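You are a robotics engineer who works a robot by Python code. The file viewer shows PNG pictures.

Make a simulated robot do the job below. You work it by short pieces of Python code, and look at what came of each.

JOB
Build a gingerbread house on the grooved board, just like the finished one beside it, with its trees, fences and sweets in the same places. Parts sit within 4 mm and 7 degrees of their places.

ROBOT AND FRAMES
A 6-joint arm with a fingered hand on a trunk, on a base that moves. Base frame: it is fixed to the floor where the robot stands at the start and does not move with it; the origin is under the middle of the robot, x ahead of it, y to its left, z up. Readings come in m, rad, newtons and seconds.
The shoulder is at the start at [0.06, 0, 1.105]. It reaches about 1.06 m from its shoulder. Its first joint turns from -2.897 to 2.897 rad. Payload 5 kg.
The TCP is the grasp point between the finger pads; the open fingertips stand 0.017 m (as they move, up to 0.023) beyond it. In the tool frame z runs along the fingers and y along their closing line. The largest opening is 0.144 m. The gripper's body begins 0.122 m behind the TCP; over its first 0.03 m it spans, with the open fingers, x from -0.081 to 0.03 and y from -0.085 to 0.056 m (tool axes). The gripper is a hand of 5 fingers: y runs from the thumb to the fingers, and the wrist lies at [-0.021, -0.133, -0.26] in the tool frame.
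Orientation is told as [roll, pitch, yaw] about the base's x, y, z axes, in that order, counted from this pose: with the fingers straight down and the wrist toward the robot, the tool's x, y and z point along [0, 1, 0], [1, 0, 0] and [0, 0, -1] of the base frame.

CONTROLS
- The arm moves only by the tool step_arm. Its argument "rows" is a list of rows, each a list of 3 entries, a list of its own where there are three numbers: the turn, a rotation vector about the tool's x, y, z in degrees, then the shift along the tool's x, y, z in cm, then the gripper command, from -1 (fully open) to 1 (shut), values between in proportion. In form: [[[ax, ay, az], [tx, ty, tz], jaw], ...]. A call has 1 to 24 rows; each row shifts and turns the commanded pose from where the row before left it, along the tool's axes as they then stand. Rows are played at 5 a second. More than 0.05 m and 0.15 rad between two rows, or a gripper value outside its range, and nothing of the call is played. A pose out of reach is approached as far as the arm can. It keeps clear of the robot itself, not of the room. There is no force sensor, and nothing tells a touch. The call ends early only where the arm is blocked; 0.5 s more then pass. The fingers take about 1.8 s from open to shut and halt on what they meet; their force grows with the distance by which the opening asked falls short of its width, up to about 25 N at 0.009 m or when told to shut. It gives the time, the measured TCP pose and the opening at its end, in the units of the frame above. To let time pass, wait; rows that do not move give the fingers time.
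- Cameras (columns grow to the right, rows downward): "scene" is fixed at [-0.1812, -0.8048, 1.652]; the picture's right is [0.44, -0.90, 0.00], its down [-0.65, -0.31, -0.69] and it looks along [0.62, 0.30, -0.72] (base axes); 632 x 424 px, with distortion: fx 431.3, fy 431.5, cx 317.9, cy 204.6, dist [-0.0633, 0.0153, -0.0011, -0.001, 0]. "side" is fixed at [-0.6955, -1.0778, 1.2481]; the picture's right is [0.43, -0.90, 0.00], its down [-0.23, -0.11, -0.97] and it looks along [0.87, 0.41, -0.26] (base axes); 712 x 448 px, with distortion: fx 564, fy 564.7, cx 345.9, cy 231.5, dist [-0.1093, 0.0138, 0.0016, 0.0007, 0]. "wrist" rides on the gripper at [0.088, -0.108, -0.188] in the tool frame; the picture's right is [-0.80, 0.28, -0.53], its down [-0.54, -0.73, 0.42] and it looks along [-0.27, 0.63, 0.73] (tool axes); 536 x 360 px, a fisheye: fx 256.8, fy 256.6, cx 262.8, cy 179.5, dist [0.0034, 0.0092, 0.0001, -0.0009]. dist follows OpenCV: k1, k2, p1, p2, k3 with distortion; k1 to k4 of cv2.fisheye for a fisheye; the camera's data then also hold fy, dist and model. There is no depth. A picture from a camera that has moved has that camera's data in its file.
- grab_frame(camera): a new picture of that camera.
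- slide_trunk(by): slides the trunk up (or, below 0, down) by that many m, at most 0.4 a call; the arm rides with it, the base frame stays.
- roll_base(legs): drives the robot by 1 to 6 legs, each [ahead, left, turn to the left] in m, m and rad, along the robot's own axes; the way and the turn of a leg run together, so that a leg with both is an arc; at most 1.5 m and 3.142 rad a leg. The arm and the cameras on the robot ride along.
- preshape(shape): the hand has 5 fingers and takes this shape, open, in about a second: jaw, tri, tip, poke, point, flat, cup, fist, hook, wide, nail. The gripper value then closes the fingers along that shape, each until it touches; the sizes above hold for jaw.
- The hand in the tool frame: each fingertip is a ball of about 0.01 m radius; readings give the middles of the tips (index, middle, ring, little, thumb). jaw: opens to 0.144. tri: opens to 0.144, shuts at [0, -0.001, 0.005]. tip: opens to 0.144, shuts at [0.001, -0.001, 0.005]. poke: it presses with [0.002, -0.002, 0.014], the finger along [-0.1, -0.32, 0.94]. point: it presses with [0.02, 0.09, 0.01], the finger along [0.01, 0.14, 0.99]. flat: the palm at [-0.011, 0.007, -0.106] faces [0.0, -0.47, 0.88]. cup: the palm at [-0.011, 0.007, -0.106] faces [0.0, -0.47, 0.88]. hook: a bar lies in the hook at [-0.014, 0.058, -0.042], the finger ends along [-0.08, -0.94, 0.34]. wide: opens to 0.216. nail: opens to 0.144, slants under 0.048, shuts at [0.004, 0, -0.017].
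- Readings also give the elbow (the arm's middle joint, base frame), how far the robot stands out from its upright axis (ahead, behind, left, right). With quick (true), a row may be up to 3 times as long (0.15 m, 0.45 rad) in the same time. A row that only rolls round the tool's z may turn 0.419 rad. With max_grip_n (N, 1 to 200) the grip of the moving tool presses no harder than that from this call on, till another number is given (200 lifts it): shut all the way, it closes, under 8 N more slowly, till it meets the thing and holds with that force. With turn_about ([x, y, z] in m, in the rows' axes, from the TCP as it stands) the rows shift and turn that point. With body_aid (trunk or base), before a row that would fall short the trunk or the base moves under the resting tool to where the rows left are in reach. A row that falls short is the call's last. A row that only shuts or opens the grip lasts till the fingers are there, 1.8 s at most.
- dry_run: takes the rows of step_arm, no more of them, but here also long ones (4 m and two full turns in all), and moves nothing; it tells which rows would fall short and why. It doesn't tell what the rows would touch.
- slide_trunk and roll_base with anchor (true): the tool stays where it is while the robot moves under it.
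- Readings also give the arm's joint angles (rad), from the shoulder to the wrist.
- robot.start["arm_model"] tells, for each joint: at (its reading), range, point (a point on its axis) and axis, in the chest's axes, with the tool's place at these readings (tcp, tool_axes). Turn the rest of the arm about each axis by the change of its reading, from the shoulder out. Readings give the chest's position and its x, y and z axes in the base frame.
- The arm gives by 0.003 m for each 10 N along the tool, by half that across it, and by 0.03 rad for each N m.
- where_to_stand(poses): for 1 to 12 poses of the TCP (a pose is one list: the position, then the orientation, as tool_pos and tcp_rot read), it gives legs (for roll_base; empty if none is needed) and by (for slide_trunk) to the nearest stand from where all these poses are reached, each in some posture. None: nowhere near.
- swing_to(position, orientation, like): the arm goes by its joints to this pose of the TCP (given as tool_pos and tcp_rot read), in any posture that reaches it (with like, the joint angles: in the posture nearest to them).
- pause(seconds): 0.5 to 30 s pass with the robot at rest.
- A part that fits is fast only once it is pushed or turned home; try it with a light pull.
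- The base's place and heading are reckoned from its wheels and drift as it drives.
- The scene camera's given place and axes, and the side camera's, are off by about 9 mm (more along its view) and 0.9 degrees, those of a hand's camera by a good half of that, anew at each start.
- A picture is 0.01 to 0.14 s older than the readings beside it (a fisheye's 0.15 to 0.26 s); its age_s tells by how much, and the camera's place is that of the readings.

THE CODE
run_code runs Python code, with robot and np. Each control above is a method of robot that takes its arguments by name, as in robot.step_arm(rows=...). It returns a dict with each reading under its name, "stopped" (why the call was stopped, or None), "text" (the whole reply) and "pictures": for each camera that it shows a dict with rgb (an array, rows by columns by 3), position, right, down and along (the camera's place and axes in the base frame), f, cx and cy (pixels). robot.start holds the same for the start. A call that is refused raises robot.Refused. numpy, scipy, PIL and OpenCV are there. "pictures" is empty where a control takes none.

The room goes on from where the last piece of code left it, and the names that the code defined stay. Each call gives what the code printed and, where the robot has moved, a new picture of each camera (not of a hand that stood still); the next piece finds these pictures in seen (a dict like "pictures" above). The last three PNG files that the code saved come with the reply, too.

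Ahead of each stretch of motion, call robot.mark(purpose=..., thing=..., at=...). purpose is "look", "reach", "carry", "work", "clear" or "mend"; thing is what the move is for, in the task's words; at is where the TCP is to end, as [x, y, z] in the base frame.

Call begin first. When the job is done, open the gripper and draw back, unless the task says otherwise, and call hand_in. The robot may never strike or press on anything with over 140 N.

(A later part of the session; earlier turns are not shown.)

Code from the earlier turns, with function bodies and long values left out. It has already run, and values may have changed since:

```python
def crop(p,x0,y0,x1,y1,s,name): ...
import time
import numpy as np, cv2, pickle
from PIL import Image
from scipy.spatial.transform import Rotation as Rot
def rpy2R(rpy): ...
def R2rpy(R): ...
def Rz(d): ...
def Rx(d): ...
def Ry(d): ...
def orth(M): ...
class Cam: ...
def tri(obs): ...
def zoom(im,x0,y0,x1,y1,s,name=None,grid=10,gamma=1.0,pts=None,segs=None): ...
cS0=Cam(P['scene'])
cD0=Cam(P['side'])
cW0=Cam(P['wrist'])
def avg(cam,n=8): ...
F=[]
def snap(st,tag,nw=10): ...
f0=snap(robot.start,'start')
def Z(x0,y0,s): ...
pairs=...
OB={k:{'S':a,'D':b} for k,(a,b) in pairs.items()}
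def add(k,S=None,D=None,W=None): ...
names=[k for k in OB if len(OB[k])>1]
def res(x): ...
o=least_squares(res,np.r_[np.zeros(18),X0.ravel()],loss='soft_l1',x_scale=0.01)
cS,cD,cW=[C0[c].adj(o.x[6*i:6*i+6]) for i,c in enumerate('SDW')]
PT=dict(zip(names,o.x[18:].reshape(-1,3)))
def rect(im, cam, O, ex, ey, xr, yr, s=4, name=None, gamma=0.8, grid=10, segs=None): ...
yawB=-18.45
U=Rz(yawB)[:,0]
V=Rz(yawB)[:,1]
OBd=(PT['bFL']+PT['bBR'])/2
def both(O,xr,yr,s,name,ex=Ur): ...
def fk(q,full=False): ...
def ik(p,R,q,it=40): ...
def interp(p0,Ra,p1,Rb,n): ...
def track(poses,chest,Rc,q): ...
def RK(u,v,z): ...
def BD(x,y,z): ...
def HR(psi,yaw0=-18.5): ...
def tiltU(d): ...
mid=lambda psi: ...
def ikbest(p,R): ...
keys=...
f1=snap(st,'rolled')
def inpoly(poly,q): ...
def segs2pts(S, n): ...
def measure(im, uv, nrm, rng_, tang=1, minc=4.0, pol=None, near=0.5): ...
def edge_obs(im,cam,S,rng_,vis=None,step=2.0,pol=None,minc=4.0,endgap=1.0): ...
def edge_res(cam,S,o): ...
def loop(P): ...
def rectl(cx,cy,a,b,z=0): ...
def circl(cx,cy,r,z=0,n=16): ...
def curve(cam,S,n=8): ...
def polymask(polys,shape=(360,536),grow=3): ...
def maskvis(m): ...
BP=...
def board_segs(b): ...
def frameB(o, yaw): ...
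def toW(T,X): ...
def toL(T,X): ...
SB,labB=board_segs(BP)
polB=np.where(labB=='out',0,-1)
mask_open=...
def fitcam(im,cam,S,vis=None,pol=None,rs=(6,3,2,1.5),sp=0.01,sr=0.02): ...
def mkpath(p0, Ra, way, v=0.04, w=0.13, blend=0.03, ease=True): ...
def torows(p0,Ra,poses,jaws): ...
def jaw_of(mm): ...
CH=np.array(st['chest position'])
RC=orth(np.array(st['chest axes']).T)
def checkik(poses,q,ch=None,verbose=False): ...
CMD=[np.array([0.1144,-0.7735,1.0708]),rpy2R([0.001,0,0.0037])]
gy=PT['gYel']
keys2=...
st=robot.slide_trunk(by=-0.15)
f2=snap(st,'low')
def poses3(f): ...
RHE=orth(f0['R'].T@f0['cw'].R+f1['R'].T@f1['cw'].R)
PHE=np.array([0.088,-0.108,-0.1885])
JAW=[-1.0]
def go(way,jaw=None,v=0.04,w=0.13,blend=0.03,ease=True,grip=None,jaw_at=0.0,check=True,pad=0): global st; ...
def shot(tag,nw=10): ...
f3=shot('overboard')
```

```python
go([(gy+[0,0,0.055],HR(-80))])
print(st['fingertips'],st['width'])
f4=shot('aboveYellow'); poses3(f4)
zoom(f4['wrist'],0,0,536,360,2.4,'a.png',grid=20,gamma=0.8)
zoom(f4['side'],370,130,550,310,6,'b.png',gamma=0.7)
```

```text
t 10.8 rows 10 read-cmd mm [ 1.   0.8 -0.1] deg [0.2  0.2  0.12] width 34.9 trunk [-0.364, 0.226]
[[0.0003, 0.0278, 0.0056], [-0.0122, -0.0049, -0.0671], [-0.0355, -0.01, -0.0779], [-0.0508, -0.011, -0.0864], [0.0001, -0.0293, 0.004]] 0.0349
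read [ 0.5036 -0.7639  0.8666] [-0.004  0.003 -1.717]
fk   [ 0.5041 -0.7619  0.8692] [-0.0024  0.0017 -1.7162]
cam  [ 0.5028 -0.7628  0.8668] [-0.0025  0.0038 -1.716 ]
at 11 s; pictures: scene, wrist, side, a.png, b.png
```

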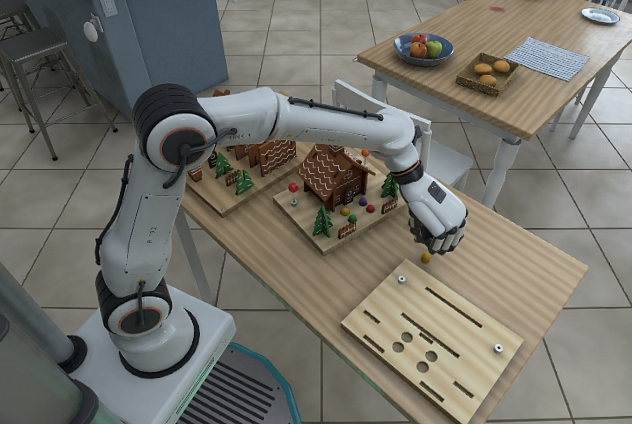

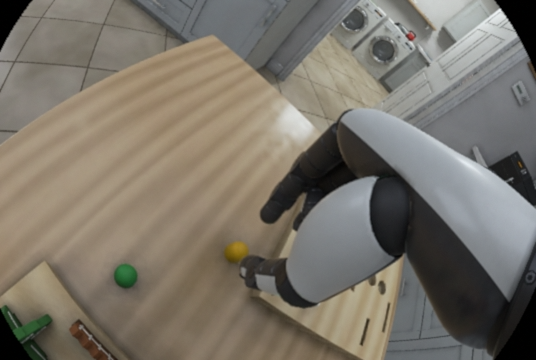

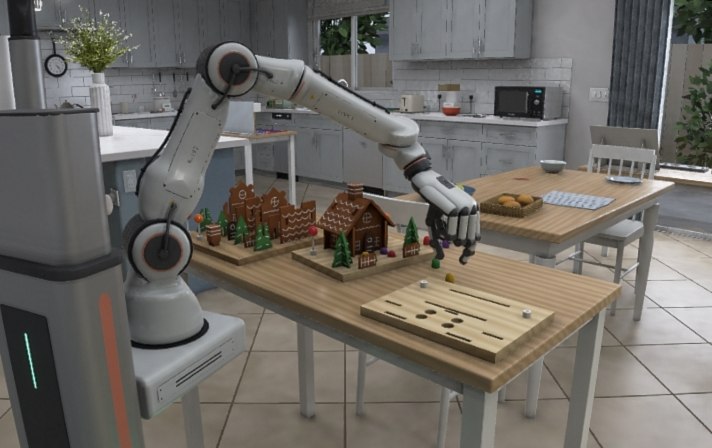

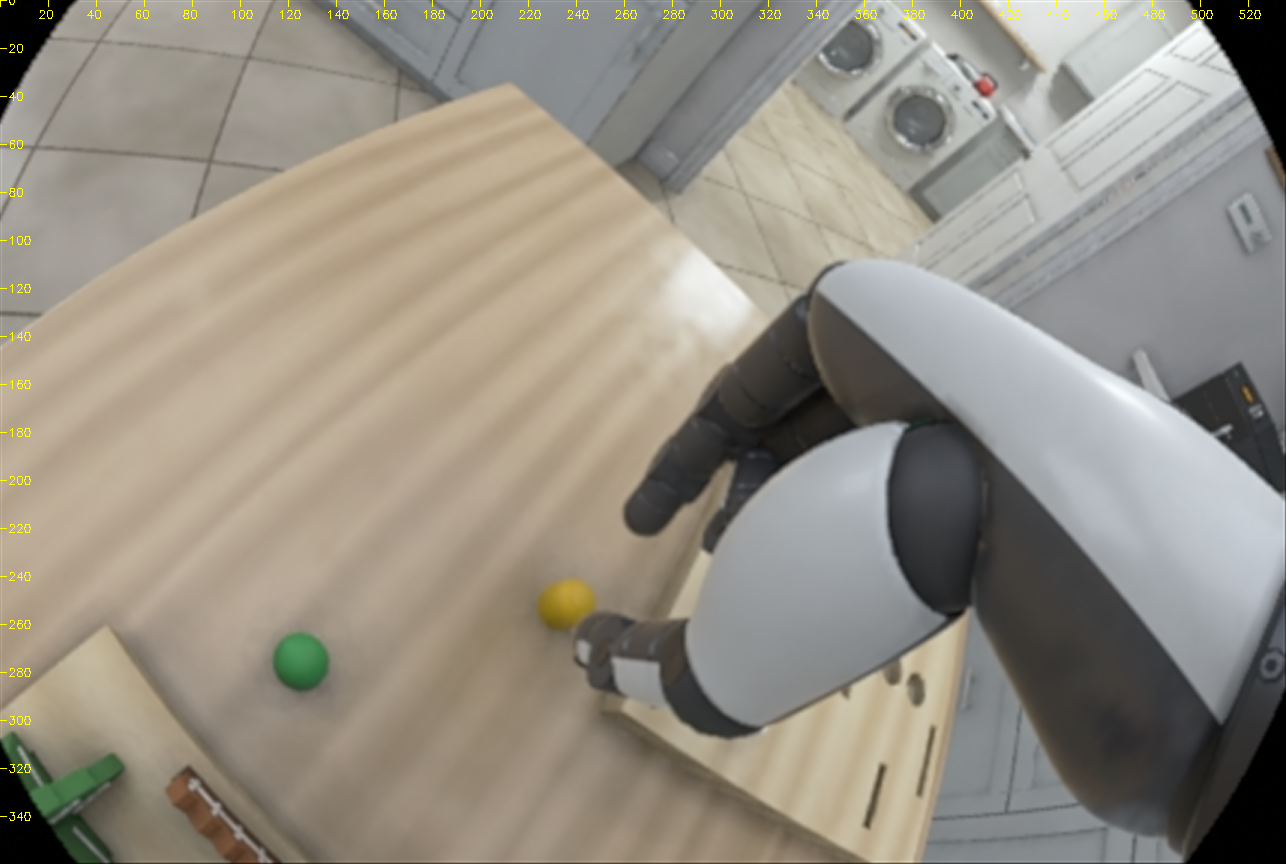

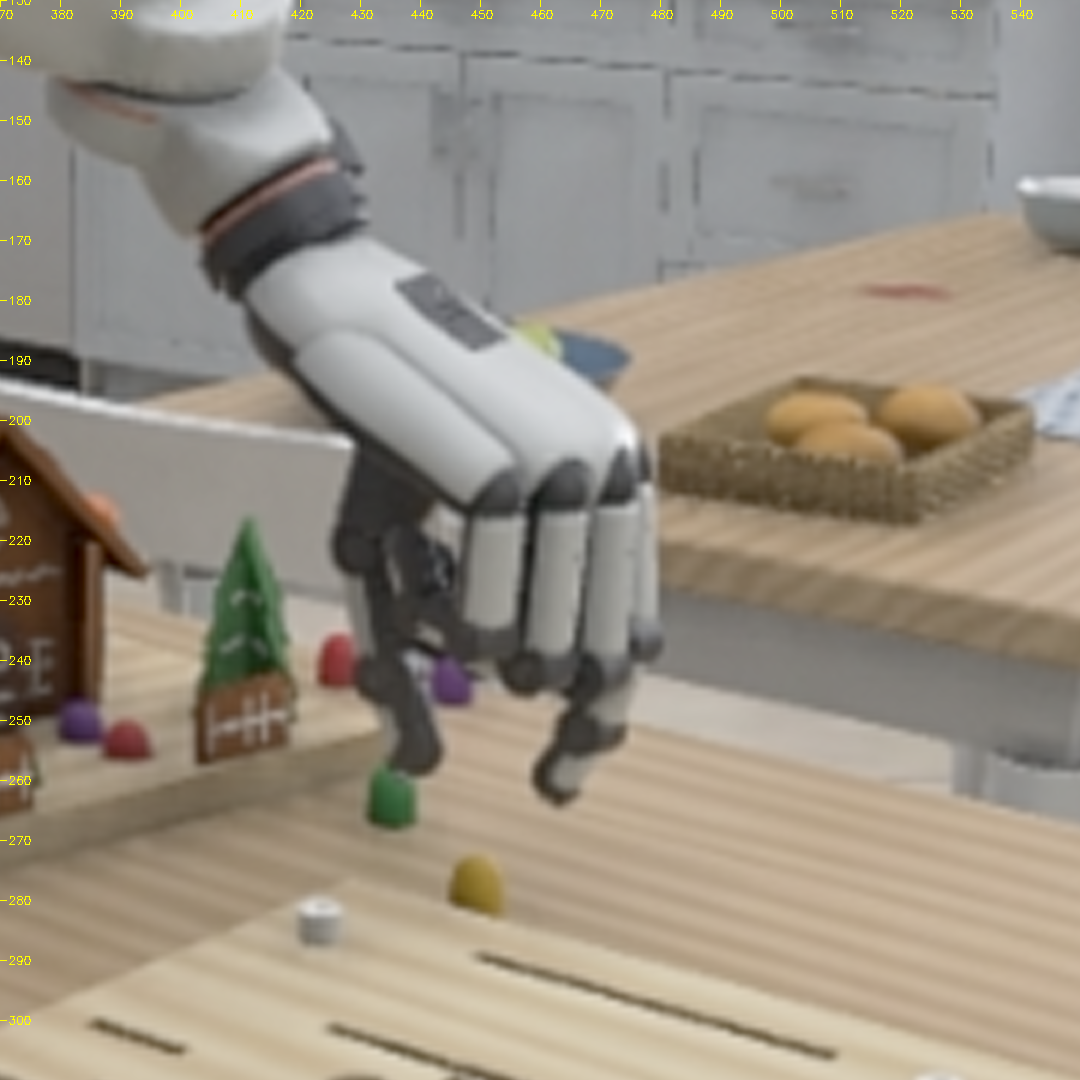

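```python
lib3=r'''
class Prob:
    def __init__(s): s.x={}; s.pr={}
    def var(s,k,v,sig=None,mu=None):
        s.x[k]=np.array(v,float).ravel()
        if sig is not None: s.pr[k]=(s.x[k].copy() if mu is None else np.array(mu,float),np.broadcast_to(np.array(sig,float),s.x[k].shape).copy())
    def solve(s,facs,free=None,rs=(3,2,1.5),it=3,c=1.5):
        ks=[k for k in s.x if (free is None or k in free) and any(k in f.keys for f in facs)]
        off={};n=0
        for k in ks: off[k]=n;n+=len(s.x[k])
        for r_ in rs:
            if r_:
                for f in facs: f.update(s.x,r_)
            for _ in range(it):
                H=np.eye(n)*1e-6;g=np.zeros(n)
                for k in ks:
                    if k in s.pr:
                        mu,sg=s.pr[k];i=np.arange(off[k],off[k]+len(mu));H[i,i]+=1/sg**2;g[i]+=(s.x[k]-mu)/sg**2
                for f in facs:
                    r=f.res(s.x)
                    if len(r)==0: continue
                    cols=[];J=[]
                    for k in f.keys:
                        if k not in off: continue
                        for j in range(len(s.x[k])):
                            if k in s.pr and s.pr[k][1][j]<1e-5: continue
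                            s.x[k][j]+=1e-2;J.append((f.res(s.x)-r)/1e-2);s.x[k][j]-=1e-2;cols.append(off[k]+j)
                    if not cols: continue
                    J=np.array(J).T; w=(1/(1+(r/c)**2) if f.robust else np.ones(len(r)))*f.gain
                    H[np.ix_(cols,cols)]+=J.T@(J*w[:,None]);g[cols]+=J.T@(w*r)
                d=-np.linalg.solve(H,g)
                for k in ks: s.x[k]+=d[off[k]:off[k]+len(s.x[k])]
        Cv=np.linalg.inv(H); s.sd={k:np.sqrt(np.diag(Cv)[off[k]:off[k]+len(s.x[k])]) for k in ks}; s.Cv=Cv; s.off=off
def dRot(v): return Rot.from_rotvec(np.radians(v)).as_matrix()
def toolpose(x,i):
    f=F[i];v=x['w%d'%i]; return f['pm']+v[:3]*1e-3, dRot(v[3:])@f['Rm']
def camof(x,v):
    # v: ('S',i) ('D',i) ('W',i)
    if v[0]=='S': return cS0.at(cS0.C+x['S'][:3]*1e-3,dRot(x['S'][3:])@cS0.R)
    if v[0]=='D': return cD0.at(cD0.C+x['D'][:3]*1e-3,dRot(x['D'][3:])@cD0.R)
    p,R=toolpose(x,v[1]); return cW0.at(p+R@(PHE+x['HE'][:3]*1e-3),R@dRot(x['HE'][3:])@RHE)
def camkeys(v): return [v[0]] if v[0]!='W' else ['HE','w%d'%v[1]]
def imof(v): return F[v[1]][{'S':'scene','D':'side','W':'wrist'}[v[0]]]
class EdgeF:
    robust=True
    def __init__(s,v,keys,geo,vis=None,pol=None,sig=0.3,gain=0.25,minc=4.0,step=2.0,name=''):
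        s.v=v;s.keys=camkeys(v)+keys;s.geo=geo;s.vis=vis;s.pol=pol;s.sig=sig;s.gain=gain;s.minc=minc;s.step=step;s.name=name
    def update(s,x,r): s.o=edge_obs(imof(s.v),camof(x,s.v),s.geo(x),r,s.vis,pol=s.pol,minc=s.minc,step=s.step)
    def res(s,x): return edge_res(camof(x,s.v),s.geo(x),s.o)/s.sig
    def draw(s,x): return curve(camof(x,s.v),s.geo(x),4),s.o['uv']
class BlobF:
    robust=True
    def __init__(s,v,keys,geo,vis=None,sig=0.3,gain=0.4,name='',K=24):
        s.v=v;s.keys=camkeys(v)+keys;s.geo=geo;s.vis=vis;s.sig=sig;s.gain=gain;s.name=name;s.K=K
    def update(s,x,r):
        a=np.arange(s.K)*2*np.pi/s.K;n=np.stack([np.cos(a),np.sin(a)],1);X=s.geo(x);cam=camof(x,s.v);q=cam.proj(X);j=(q@n.T).argmax(0);uv=q[j];im=imof(s.v)
        k=(uv[:,0]>3)&(uv[:,0]<im.shape[1]-4)&(uv[:,1]>3)&(uv[:,1]<im.shape[0]-4)
        if cam.fish: k&=np.hypot(uv[:,0]-cam.cx,uv[:,1]-cam.cy)<272
        if s.vis is not None: k&=s.vis(X[j],uv,j)
        uv,n=uv[k],n[k]
        if len(uv)==0: s.o=dict(uv=uv,n=n);return
        d,c,ok=measure(im,uv,n,r,tang=0); s.o=dict(uv=(uv+d[:,None]*n)[ok],n=n[ok])
    def res(s,x):
        if len(s.o['uv'])==0: return np.zeros(0)
        q=camof(x,s.v).proj(s.geo(x)); return ((q@s.o['n'].T).max(0)-(s.o['uv']*s.o['n']).sum(1))/s.sig
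    def draw(s,x):
        q=camof(x,s.v).proj(s.geo(x)).astype(np.float32);h=cv2.convexHull(q)[:,0]; return [np.vstack([h,h[:1]])],s.o['uv']
class PtF:
    robust=True;gain=1
    def __init__(s,v,keys,geo,uv,sig=0.5): s.v=v;s.keys=camkeys(v)+keys;s.geo=geo;s.uv=np.array(uv,float);s.sig=sig;s.name='pt'
    def update(s,x,r): pass
    def res(s,x): return ((camof(x,s.v).proj(s.geo(x))-s.uv)/s.sig).ravel()
    def draw(s,x): return [],s.uv.reshape(-1,2)
def showf(x,facs,v,box,sc,name,gamma=0.8,dots=True,extra=[]):
    sg=list(extra);pt=[]
    for f in facs:
        if f.v==v: a,b=f.draw(x);sg+=a;pt+=list(b)
    c=zoom(imof(v),*box,sc,None,grid=10 if sc>3 else 20,gamma=gamma,segs=sg)
    if dots:
        for p in pt: cv2.circle(c,(int((p[0]-box[0])*sc),int((p[1]-box[1])*sc)),1,(255,0,255),-1)
    if name: Image.fromarray(c).save(name)
    return c
'''
open('lib3.py','w').write(lib3); exec(lib3)
def regframe(i,sp=0.6,sr=0.1):
    f=F[i]; Rw=f['cw'].R@RHE.T; pw=f['cw'].C-Rw@PHE
    f['pm']=(f['p']+pw)/2; f['Rm']=orth(f['R']+Rw)
    G.var('w%d'%i,np.zeros(6),[sp]*3+[sr]*3)
G=Prob()
G.var('S',np.r_[(cS.C-cS0.C)*1e3,np.degrees(Rot.from_matrix(cS.R@cS0.R.T).as_rotvec())],[9,9,9,.6,.6,.6],np.zeros(6))
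G.var('D',np.r_[(cD.C-cD0.C)*1e3,np.degrees(Rot.from_matrix(cD.R@cD0.R.T).as_rotvec())],[9,9,9,.6,.6,.6],np.zeros(6))
G.var('HE',np.r_[RHE@o.x[12:15]*1e3,np.degrees(RHE@o.x[15:18])],[4,4,4,.35,.35,.35],np.zeros(6))
regframe(0,3,0.25)
for i in range(1,5): regframe(i)
G.var('B',[OBd[0]*1e3,OBd[1]*1e3,OBd[2]*1e3,yawB],[20,20,20,3])
bk=list(BP); G.var('bd',[BP[k] for k in bk],2.0)
def TBx(x,k='B'): return frameB(np.r_[x[k][:2],x['B'][2]]*1e-3,x[k][-1])
def bdx(x): return dict(zip(bk,x['bd']))
def geoB(x): return toW(TBx(x),board_segs(bdx(x))[0])
mo=(PT['mBL']+PT['mFR'])/2; myaw=np.degrees(np.arctan2(*(PT['mFR']-PT['mFL'])[1::-1]))+90; print(myaw)
G.var('M',[mo[0]*1e3,mo[1]*1e3,myaw],[20,20,3])
def geoM(x): b=bdx(x); return toW(TBx(x,'M'),rectl(0,0,b['W'],b['D'])[[0,3]])
# table top
tc=[cS.onz(np.array(q,float),0.797) for q in [(138.2,163.7),(280.5,90),(588,266)]]; print(tc)
G.var('T',[U@tc[0]*1e3,U@tc[2]*1e3,V@tc[2]*1e3,V@tc[0]*1e3,797,-18.5],[30]*5+[3])
def geoT(x):
    u0,u1,v0,v1,z,yw=x['T']; return loop(np.array([[u0,v0,z],[u1,v0,z],[u1,v1,z],[u0,v1,z]])*1e-3@Rz(yw).T)
G.var('gd',[11,11,16,10.5],[2,3,3,2]) # base radius, straight height, dome height, radius at the shoulder
ang=np.arange(32)*2*np.pi/32
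def gumpts(x):
    r,h1,h2,r2=x['gd']; prof=[(r,0),(r2,h1)]+[(r2*np.cos(t),h1+h2*np.sin(t)) for t in np.radians([12,24,36,48,60,72,84])]
    return np.concatenate([np.stack([a*np.cos(ang),a*np.sin(ang),0*ang+z],1) for a,z in prof])
for k in ('gYel','gGrn','gRed','gPur'): G.var(k,PT[k][:2]*1e3,20)
geoG=lambda k:(lambda x:(gumpts(x)+np.r_[x[k],x['T'][4]])*1e-3)
im=[]
for v in [('W',2),('W',3),('W',4)]:
    c=camof(G.x,v); im.append(zoom(imof(v),0,0,536,360,2.4,None,grid=20,segs=curve(c,geoB(G.x))+curve(c,geoM(G.x))+curve(c,geoT(G.x),40),pts=[c.proj(PT[k]) for k in ('gYel','gGrn','gRed','gPur')]))
for n,i in zip('abc',im): Image.fromarray(i).save(n+'.png')
```

```text
61.64877370926409
[array([0.4816, 0.1132, 0.797 ]), array([ 1.0278, -0.0744,  0.797 ]), array([ 0.6582, -1.1348,  0.797 ])]
at 11 s; pictures: a.png, b.png, c.png
```

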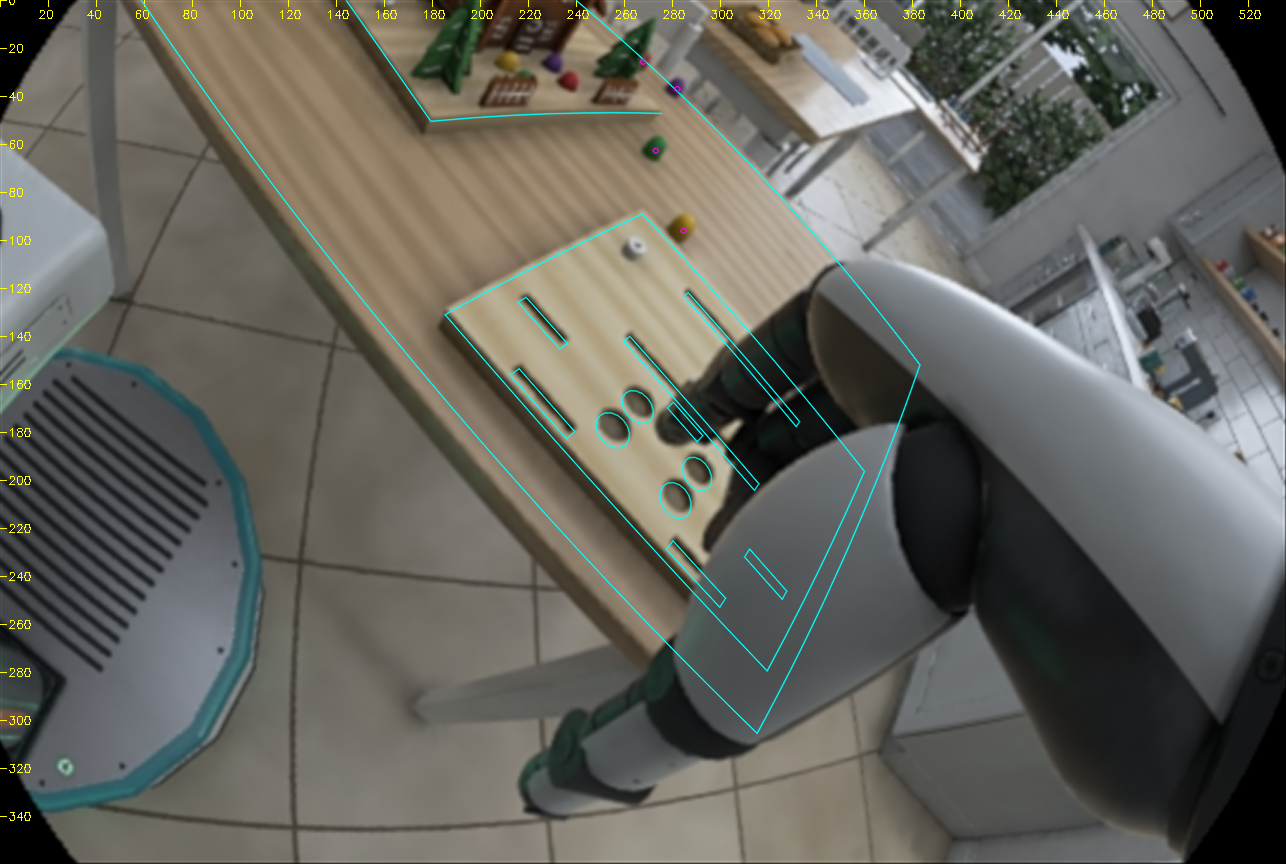

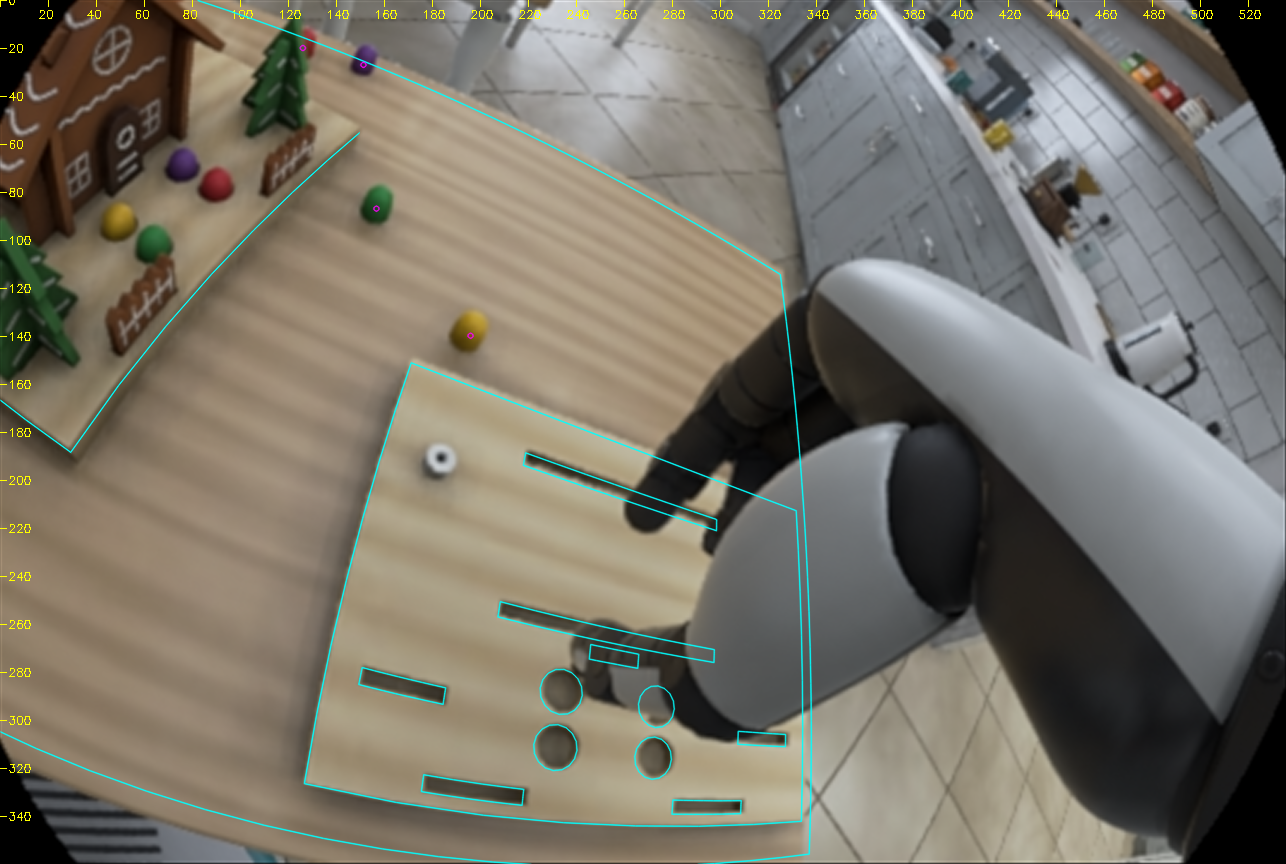

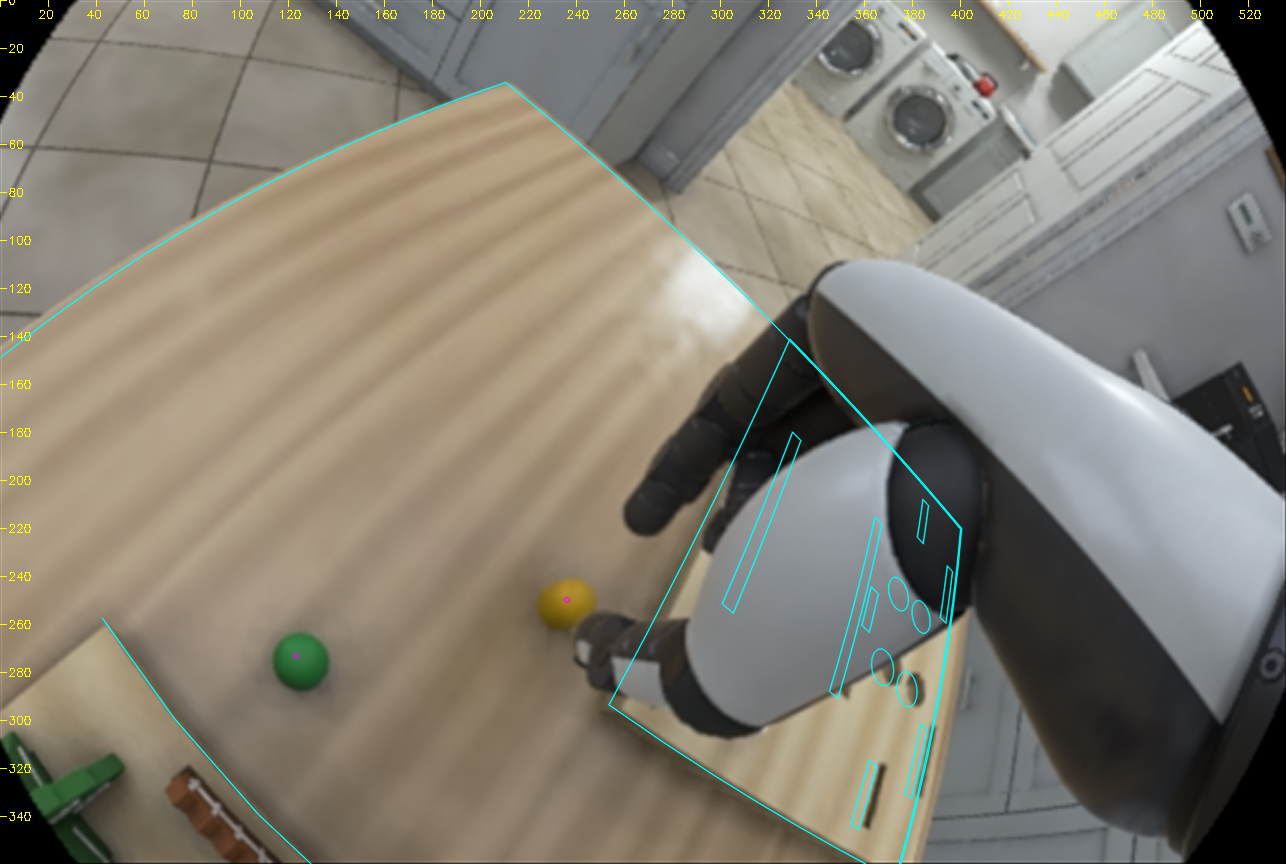

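```python
body=np.array([(337,118),(350,108),(375,110),(420,132),(536,207),(536,360),(450,360),(402,257),(320,305),(300,308),(280,298),(286,258),(293,232),(300,200),(318,160)])
m_t36=polymask([body,np.array([(259,213),(272,188),(302,150),(337,118),(345,180),(300,195),(272,223),(264,222)]),np.array([(238,268),(245,255),(290,256),(290,300),(245,288)])])
m_topen=polymask([body,np.array([(272,175),(285,155),(337,115),(345,180),(300,200),(278,187)]),np.array([(290,250),(280,265),(240,293),(216,322),(220,342),(265,333),(310,315)])])
WM={0:mask_open,1:mask_open,2:m_topen,3:m_t36,4:m_t36}
def andvis(*fs): return lambda X,uv,idx:np.logical_and.reduce([f(X,uv,idx) for f in fs])
FAC=[]
vmap={'S':('S',0),'D':('D',0),'W':('W',0)}
for k in names:
    if k in pairs or k[0]=='g': continue
    G.var('p_'+k,PT[k]*1e3,50)
    for c,uv in OB[k].items(): FAC.append(PtF(vmap[c],['p_'+k],(lambda k:lambda x:x['p_'+k]*1e-3)(k),uv,0.6))
w_=lambda a,b:np.array([a,b])/2.4
def sockgeo(s): return lambda x:toW(TBx(x),[s*bdx(x)['sx'],bdx(x)['sy'],bdx(x)['sh']])
for v,s,uv in [(('S',0),-1,pairs['sockL'][0]),(('S',0),1,pairs['sockR'][0]),(('D',0),-1,pairs['sockL'][1]),(('D',0),1,pairs['sockR'][1]),(('W',1),-1,(150+481/6,110+205/6)),(('W',3),-1,w_(441,457.5))]:
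    FAC.append(PtF(v,['B','bd'],sockgeo(s),uv,0.3))
INIT=[]
for k,bp in [('bFL',(-151,-116,0)),('bBL',(-151,116,0)),('bBR',(151,116,0)),('h1',(-30.2,-46,0)),('h4',(30.2,-76.3,0))]:
    for v,uv in zip((('S',0),('D',0)),pairs[k]): INIT.append(PtF(v,['B'],(lambda b:lambda x:toW(TBx(x),b))(bp),uv))
for i,bp,uv in [(4,(-30.2,-76.3,0),w_(916,689)),(4,(-113.3,-60,0),w_(876,796)),(4,(-71,-104.5,0),w_(926,762)),(3,(-30.2,-76.3,0),w_(558,746)),(3,(30.2,-76.3,0),w_(655,756)),(3,(-113.3,-60,0),w_(404,685)),(2,(-30.2,-76.3,0),w_(614,424)),(2,(-113.3,-60,0),w_(544,318)),(1,(-30.2,-76.3,0),(150+402/6,110+605/6))]:
    INIT.append(PtF(('W',i),['B'],(lambda b:lambda x:toW(TBx(x),b))(bp),uv))
for k,obs in {'gYel':[(('W',4),w_(567,604)),(('W',3),w_(469,331)),(('W',2),w_(681,227))],'gGrn':[(('W',4),w_(301,661)),(('W',3),w_(377,204)),(('W',2),w_(654,148))],'gPur':[(('W',3),w_(364,59)),(('W',2),w_(676,87))],'gRed':[]}.items():
    for v,uv in obs+[(vmap[c],uv) for c,uv in OB[k].items()]: INIT.append(PtF(v,[k,'T'],(lambda k:lambda x:np.r_[x[k],x['T'][4]+12.5]*1e-3)(k),uv,0.7))
INIT.append(PtF(('W',4),['M','B'],lambda x:toW(TBx(x,'M'),(151,-116,0)),w_(107,626)))
INIT.append(PtF(('S',0),['M','B'],lambda x:toW(TBx(x,'M'),[(151,-116,0),(-151,-116,0)]),[OB['mFR']['S'],OB['mFL']['S']]))
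for v,uv in [(('W',4),w_(512,84)),(('S',0),(588,266)),(('W',3),w_(783,270))]: INIT.append(PtF(v,['T'],lambda x:geoT(x)[0,1],uv,1.0))
INIT.append(PtF(('S',0),['T'],lambda x:geoT(x)[[1,2],1],[(280.5,90),(138.2,163.7)],1.0))
G.solve(FAC+INIT,rs=(0,),it=8,c=3)
for k in ['S','D','HE','B','T','M']+['w%d'%i for i in range(5)]: print(k,np.round(G.x[k],2),np.round(G.sd[k],2))
EF=[]
for v in [('S',0),('D',0),('W',1),('W',2),('W',3),('W',4)]:
    vis=maskvis(WM[v[1]]) if v[0]=='W' else None
    vb=vis
    if v==('W',4): vb=andvis(vis,lambda X,uv,idx:(idx>=4)|(idx==3))
    if v==('W',3): vb=andvis(vis,lambda X,uv,idx:idx!=1)
    if v==('D',0): vb=lambda X,uv,idx:np.isin(labB[idx],['out','h1L','h1R','h2L','h2R'])
    EF.append(EdgeF(v,['B','bd'],geoB,vb,pol=polB,name='board'))
    for k in ('gYel','gGrn','gPur','gRed'):
        if (k=='gRed' and v[0]=='W') or (k=='gPur' and v==('W',4)): continue
        vg=vis if v!=('D',0) or k!='gYel' else (lambda X,uv,j:uv[:,1]<279)
        EF.append(BlobF(v,[k,'T','gd'],geoG(k),vg,name=k))
for v in [('S',0),('D',0),('W',1),('W',2),('W',3),('W',0)]:
    EF.append(EdgeF(v,['M','B','bd'],geoM,maskvis(WM[v[1]]) if v[0]=='W' else None,name='mboard',sig=0.4,gain=0.1,step=3))
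for v in [('S',0),('W',3),('W',4)]:
    vis=andvis(lambda X,uv,idx:(idx==1)&(X@V<-0.45)|(idx==0)&(X@U>0.72),*([maskvis(WM[v[1]])] if v[0]=='W' else []))
    EF.append(EdgeF(v,['T'],geoT,vis,name='table',sig=0.4,gain=0.1,step=3))
t0=time.time(); G.solve(FAC+EF,rs=(2,1.5,1.5),it=2); print(time.time()-t0)
for k in ['S','D','HE','B','T','M','gd','gYel','gGrn','gPur','gRed']+['w%d'%i for i in range(5)]: print(k,np.round(G.x[k],2),np.round(G.sd[k],2))
print({k:round(float(v),2) for k,v in bdx(G.x).items()})
print([(f.v,f.name,len(f.res(G.x)),round(float(np.sqrt(np.mean(f.res(G.x)**2))*f.sig),2)) for f in EF if len(f.res(G.x))])
showf(G.x,EF,('W',3),(110,110,350,355),4.5,'a.png'); showf(G.x,EF,('W',4),(100,200,410,360),4.2,'b.png'); showf(G.x,EF,('S',0),(330,160,540,424),4,'c.png')
```

```text
S [ 8.12  4.94 -8.56  0.07 -0.17 -0.02] [2.9  3.11 4.04 0.17 0.2  0.19]
D [-7.24  3.11  7.3   0.23  0.32  0.21] [2.91 3.69 4.28 0.14 0.16 0.19]
HE [ 0.28  0.76  0.73 -0.12  0.34 -0.47] [1.32 1.44 3.17 0.14 0.15 0.19]
B [ 314.79 -826.39  821.67  -18.16] [0.95 0.8  3.23 0.22]
T [ 413.    989.73 -856.32  268.26  800.47  -18.99] [4.03 4.24 5.01 7.1  3.38 0.3 ]
M [ 595.17 -501.74   61.53] [1.93 1.38 0.37]
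w0 [ 1.78  0.89  0.94 -0.02  0.01  0.14] [1.84 1.82 1.97 0.18 0.19 0.16]
w1 [ 0.47  0.19  0.27  0.02 -0.08  0.02] [0.56 0.53 0.57 0.09 0.09 0.09]
w2 [-0.18 -0.13  0.01 -0.   -0.02 -0.03] [0.55 0.52 0.55 0.1  0.09 0.09]
w3 [-0.59 -0.02  0.03  0.01  0.1   0.03] [0.5  0.47 0.53 0.1  0.09 0.08]
w4 [ 0.23 -0.17 -0.36 -0.01 -0.06 -0.01] [0.58 0.58 0.55 0.1  0.1  0.08]
3.5488667488098145
S [ 11.21   5.8  -11.34  -0.02  -0.15   0.  ] [2.05 2.09 3.53 0.09 0.09 0.17]
D [-3.14  3.88  6.84  0.25  0.33  0.19] [3.13 3.14 3.31 0.05 0.05 0.17]
HE [ 0.75  2.    0.58 -0.05  0.25 -0.39] [1.2  1.29 3.11 0.07 0.07 0.18]
B [ 315.95 -826.51  822.55  -18.1 ] [0.63 0.63 3.23 0.18]
T [ 421.    991.73 -850.81  259.74  803.33  -19.2 ] [29.99  3.04  2.85 29.99  3.27  0.22]
M [ 593.25 -503.32   62.  ] [1.64 1.66 0.22]
gd [10.56 10.47 12.83 10.54] [0.13 0.99 1.18 0.15]
gYel [ 503.81 -760.44] [0.9  0.93]
gGrn [ 602.66 -696.83] [1.19 1.24]
gPur [ 783.29 -670.96] [1.75 1.71]
gRed [ 789.97 -614.52] [1.91 1.83]
w0 [ 1.36 -0.42  0.52 -0.04 -0.01  0.07] [1.69 1.75 1.8  0.15 0.19 0.15]
w1 [ 0.31  0.47  0.54  0.04 -0.12  0.02] [0.43 0.46 0.51 0.07 0.07 0.06]
w2 [-0.17 -0.38 -0.22  0.05 -0.06 -0.1 ] [0.43 0.44 0.46 0.07 0.07 0.06]
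w3 [-0.33 -0.02  0.03 -0.    0.26  0.12] [0.41 0.42 0.38 0.08 0.07 0.05]
w4 [ 0.12 -0.13 -0.39 -0.04 -0.07 -0.02] [0.57 0.57 0.44 0.08 0.08 0.06]
{'W': 150.78, 'D': 116.01, 'yb': 80.46, 'yf': -10.13, 'gl': 70.83, 'gw': 3.89, 'yd': -21.54, 'dl': 15.44, 'hx': 30.12, 'h1': -46.52, 'h2': -76.62, 'hr': 11.63, 'tx': 112.53, 'ty': -60.42, 'tl': 20.78, 'fx': 70.21, 'fy': -104.62, 'fl': 25.76, 'sx': 120.53, 'sy': 55.08, 'sr': 8.0, 'sh': 12.39, 'th': 20.0}
[(('S', 0), 'board', 592, 0.13), (('S', 0), 'gYel', 24, 0.28), (('S', 0), 'gGrn', 24, 0.2), (('S', 0), 'gPur', 24, 0.17), (('S', 0), 'gRed', 24, 0.2), (('D', 0), 'board', 274, 0.21), (('D', 0), 'gYel', 12, 0.62), (('D', 0), 'gGrn', 24, 0.19), (('D', 0), 'gPur', 24, 0.22), (('D', 0), 'gRed', 24, 0.15), (('W', 1), 'board', 457, 0.21), (('W', 1), 'gYel', 24, 0.39), (('W', 1), 'gGrn', 24, 0.27), (('W', 1), 'gPur', 24, 0.28), (('W', 2), 'board', 333, 0.18), (('W', 2), 'gYel', 23, 0.58), (('W', 2), 'gGrn', 24, 0.21), (('W', 2), 'gPur', 24, 0.28), (('W', 3), 'board', 531, 0.17), (('W', 3), 'gYel', 24, 0.24), (('W', 3), 'gGrn', 24, 0.17), (('W', 3), 'gPur', 24, 0.27), (('W', 4), 'board', 143, 0.21), (('W', 4), 'gYel', 20, 0.4), (('W', 4), 'gGrn', 24, 0.16), (('S', 0), 'mboard', 60, 0.16), (('D', 0), 'mboard', 51, 0.56), (('W', 1), 'mboard', 53, 0.49), (('W', 2), 'mboard', 50, 0.62), (('W', 3), 'mboard', 66, 0.13), (('W', 0), 'mboard', 28, 0.17), (('S', 0), 'table', 79, 0.26), (('W', 3), 'table', 51, 0.32), (('W', 4), 'table', 106, 0.15)]
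at 11 s; pictures: a.png, b.png, c.png
```

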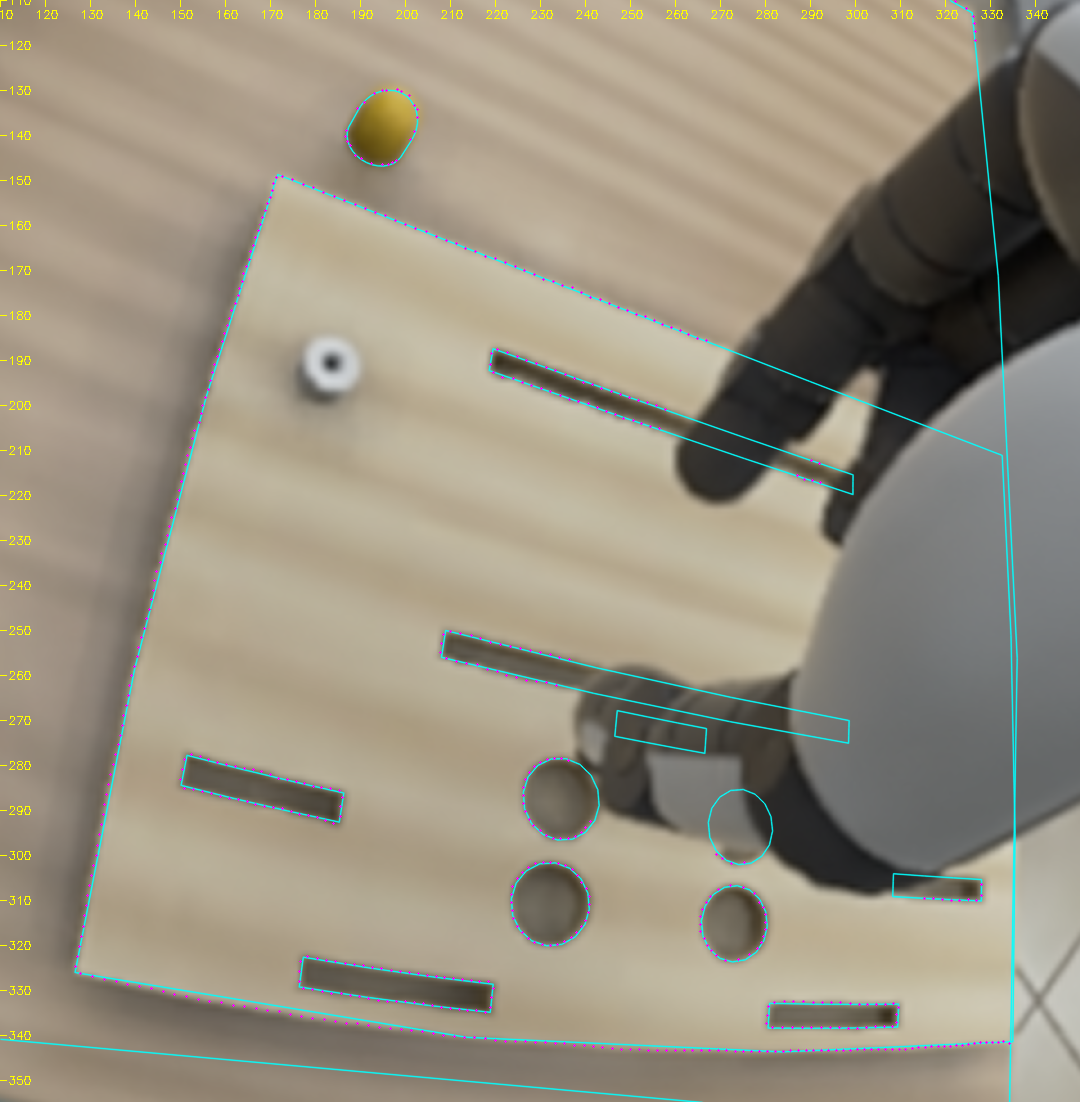

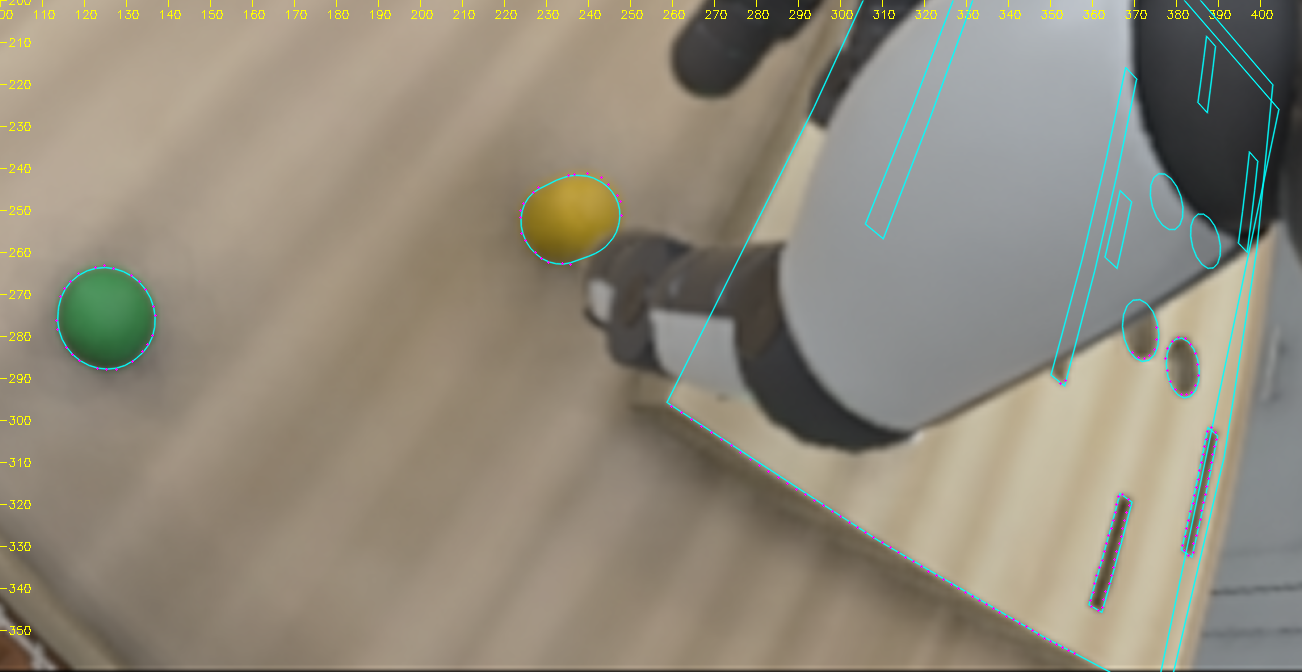

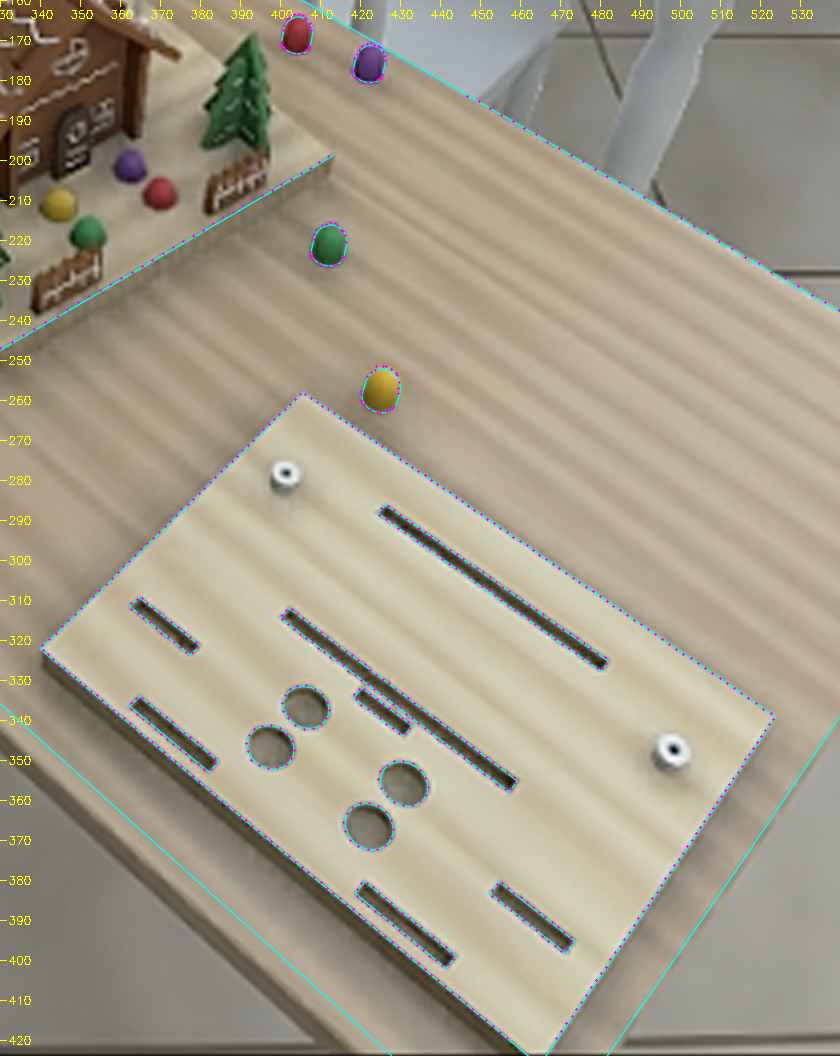

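```python
def fib(n=400):
    i=np.arange(n)+0.5; ph=np.arccos(1-2*i/n); th=np.pi*(1+5**.5)*i
    return np.stack([np.cos(th)*np.sin(ph),np.sin(th)*np.sin(ph),np.cos(ph)],1)
SPH=fib(600)
G.var('ti36',[1,26,5,8.5],[1.5,2,1.0,1.5]); G.var('th36',[0,-28.5,4,9.5],[1.5,2,1.0,1.5])
def tipgeo(k,i):
    def g(x):
        p,R=toolpose(x,i); return p+((x[k][:3]+SPH*x[k][3])*1e-3)@R.T
    return g
def tipvis(i,d):
    d=np.array(d,float);d/=np.linalg.norm(d)
    return lambda X,uv,j:SPH[j]@d>0.15
TF=[]
for i in (3,4):
    for k,d in (('ti36',(0,-0.45,1)),('th36',(0,0.35,1))):
        for c in 'DW':
            if c=='W' and k=='th36': continue
            TF.append(BlobF((c,i),[k]+(['w%d'%i] if c!='W' else []),tipgeo(k,i),tipvis(i,d),name=k,K=32))
def sheet(ims,name,cols=None):
    cols=cols or len(ims); h=max(i.shape[0] for i in ims); w=max(i.shape[1] for i in ims); rows=-(-len(ims)//cols)
    o_=np.zeros((rows*h,cols*w,3),np.uint8)
    for n,i in enumerate(ims): o_[n//cols*h:n//cols*h+i.shape[0],n%cols*w:n%cols*w+i.shape[1]]=i
    Image.fromarray(o_).save(name)
for f in TF: f.update(G.x,3)
sheet([showf(G.x,TF,('D',3),(400,230,460,270),10,None),showf(G.x,TF,('D',4),(420,235,480,275),10,None),showf(G.x,TF,('W',3),(220,180,320,300),5,None,gamma=0.5,extra=BlobF.draw(type('o',(),dict(v=('W',3),geo=staticmethod(tipgeo('th36',3)),o=dict(uv=[])))(),G.x)[0])],'a.png',2)
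G.solve(FAC+EF+TF,rs=(3,2,1.5),it=2)
for k in ['S','D','HE','B','T','ti36','th36','gd','gYel','gGrn']+['w%d'%i for i in range(5)]: print(k,np.round(G.x[k],2),np.round(G.sd[k],2))
sheet([showf(G.x,TF,('D',3),(400,230,460,270),10,None),showf(G.x,TF,('D',4),(420,235,480,275),10,None),showf(G.x,TF,('W',3),(220,180,320,300),5,None,gamma=0.5,extra=BlobF.draw(type('o',(),dict(v=('W',3),geo=staticmethod(tipgeo('th36',3)),o=dict(uv=[])))(),G.x)[0])],'b.png',2)
```

```text
S [ 12.44   4.5  -14.21  -0.    -0.12   0.06] [1.83 1.92 2.24 0.09 0.09 0.15]
D [-0.75  2.29  3.9   0.27  0.33  0.27] [2.75 2.8  1.63 0.05 0.05 0.15]
HE [-0.17  2.54  3.08 -0.05  0.24 -0.43] [0.98 1.1  0.97 0.07 0.07 0.16]
B [ 315.93 -827.05  820.66  -18.05] [0.56 0.55 0.93 0.16]
T [ 420.99  990.16 -851.47  259.69  801.55  -19.15] [29.99  2.74  2.69 29.99  0.99  0.2 ]
ti36 [ 1.22 26.99  5.01  9.32] [0.65 0.75 0.79 0.29]
th36 [  2.16 -31.09   3.73  10.17] [0.85 0.94 0.8  0.58]
gd [10.54 10.27 13.04 10.53] [0.13 0.99 1.17 0.15]
gYel [ 503.26 -760.84] [0.78 0.83]
gGrn [ 601.8  -697.37] [1.03 1.1 ]
w0 [ 0.95 -0.79  0.53 -0.03 -0.    0.06] [1.65 1.73 1.8  0.14 0.19 0.15]
w1 [ 0.21  0.46  0.47  0.04 -0.1   0.02] [0.42 0.46 0.51 0.07 0.07 0.06]
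w2 [-0.23 -0.42 -0.17  0.06 -0.06 -0.1 ] [0.43 0.44 0.45 0.07 0.06 0.06]
w3 [-0.32  0.26  0.1  -0.02  0.27  0.12] [0.39 0.39 0.37 0.08 0.06 0.05]
w4 [ 0.27 -0.34 -0.4  -0.06 -0.08 -0.03] [0.56 0.55 0.42 0.08 0.08 0.06]
at 11 s; pictures: a.png, b.png
```

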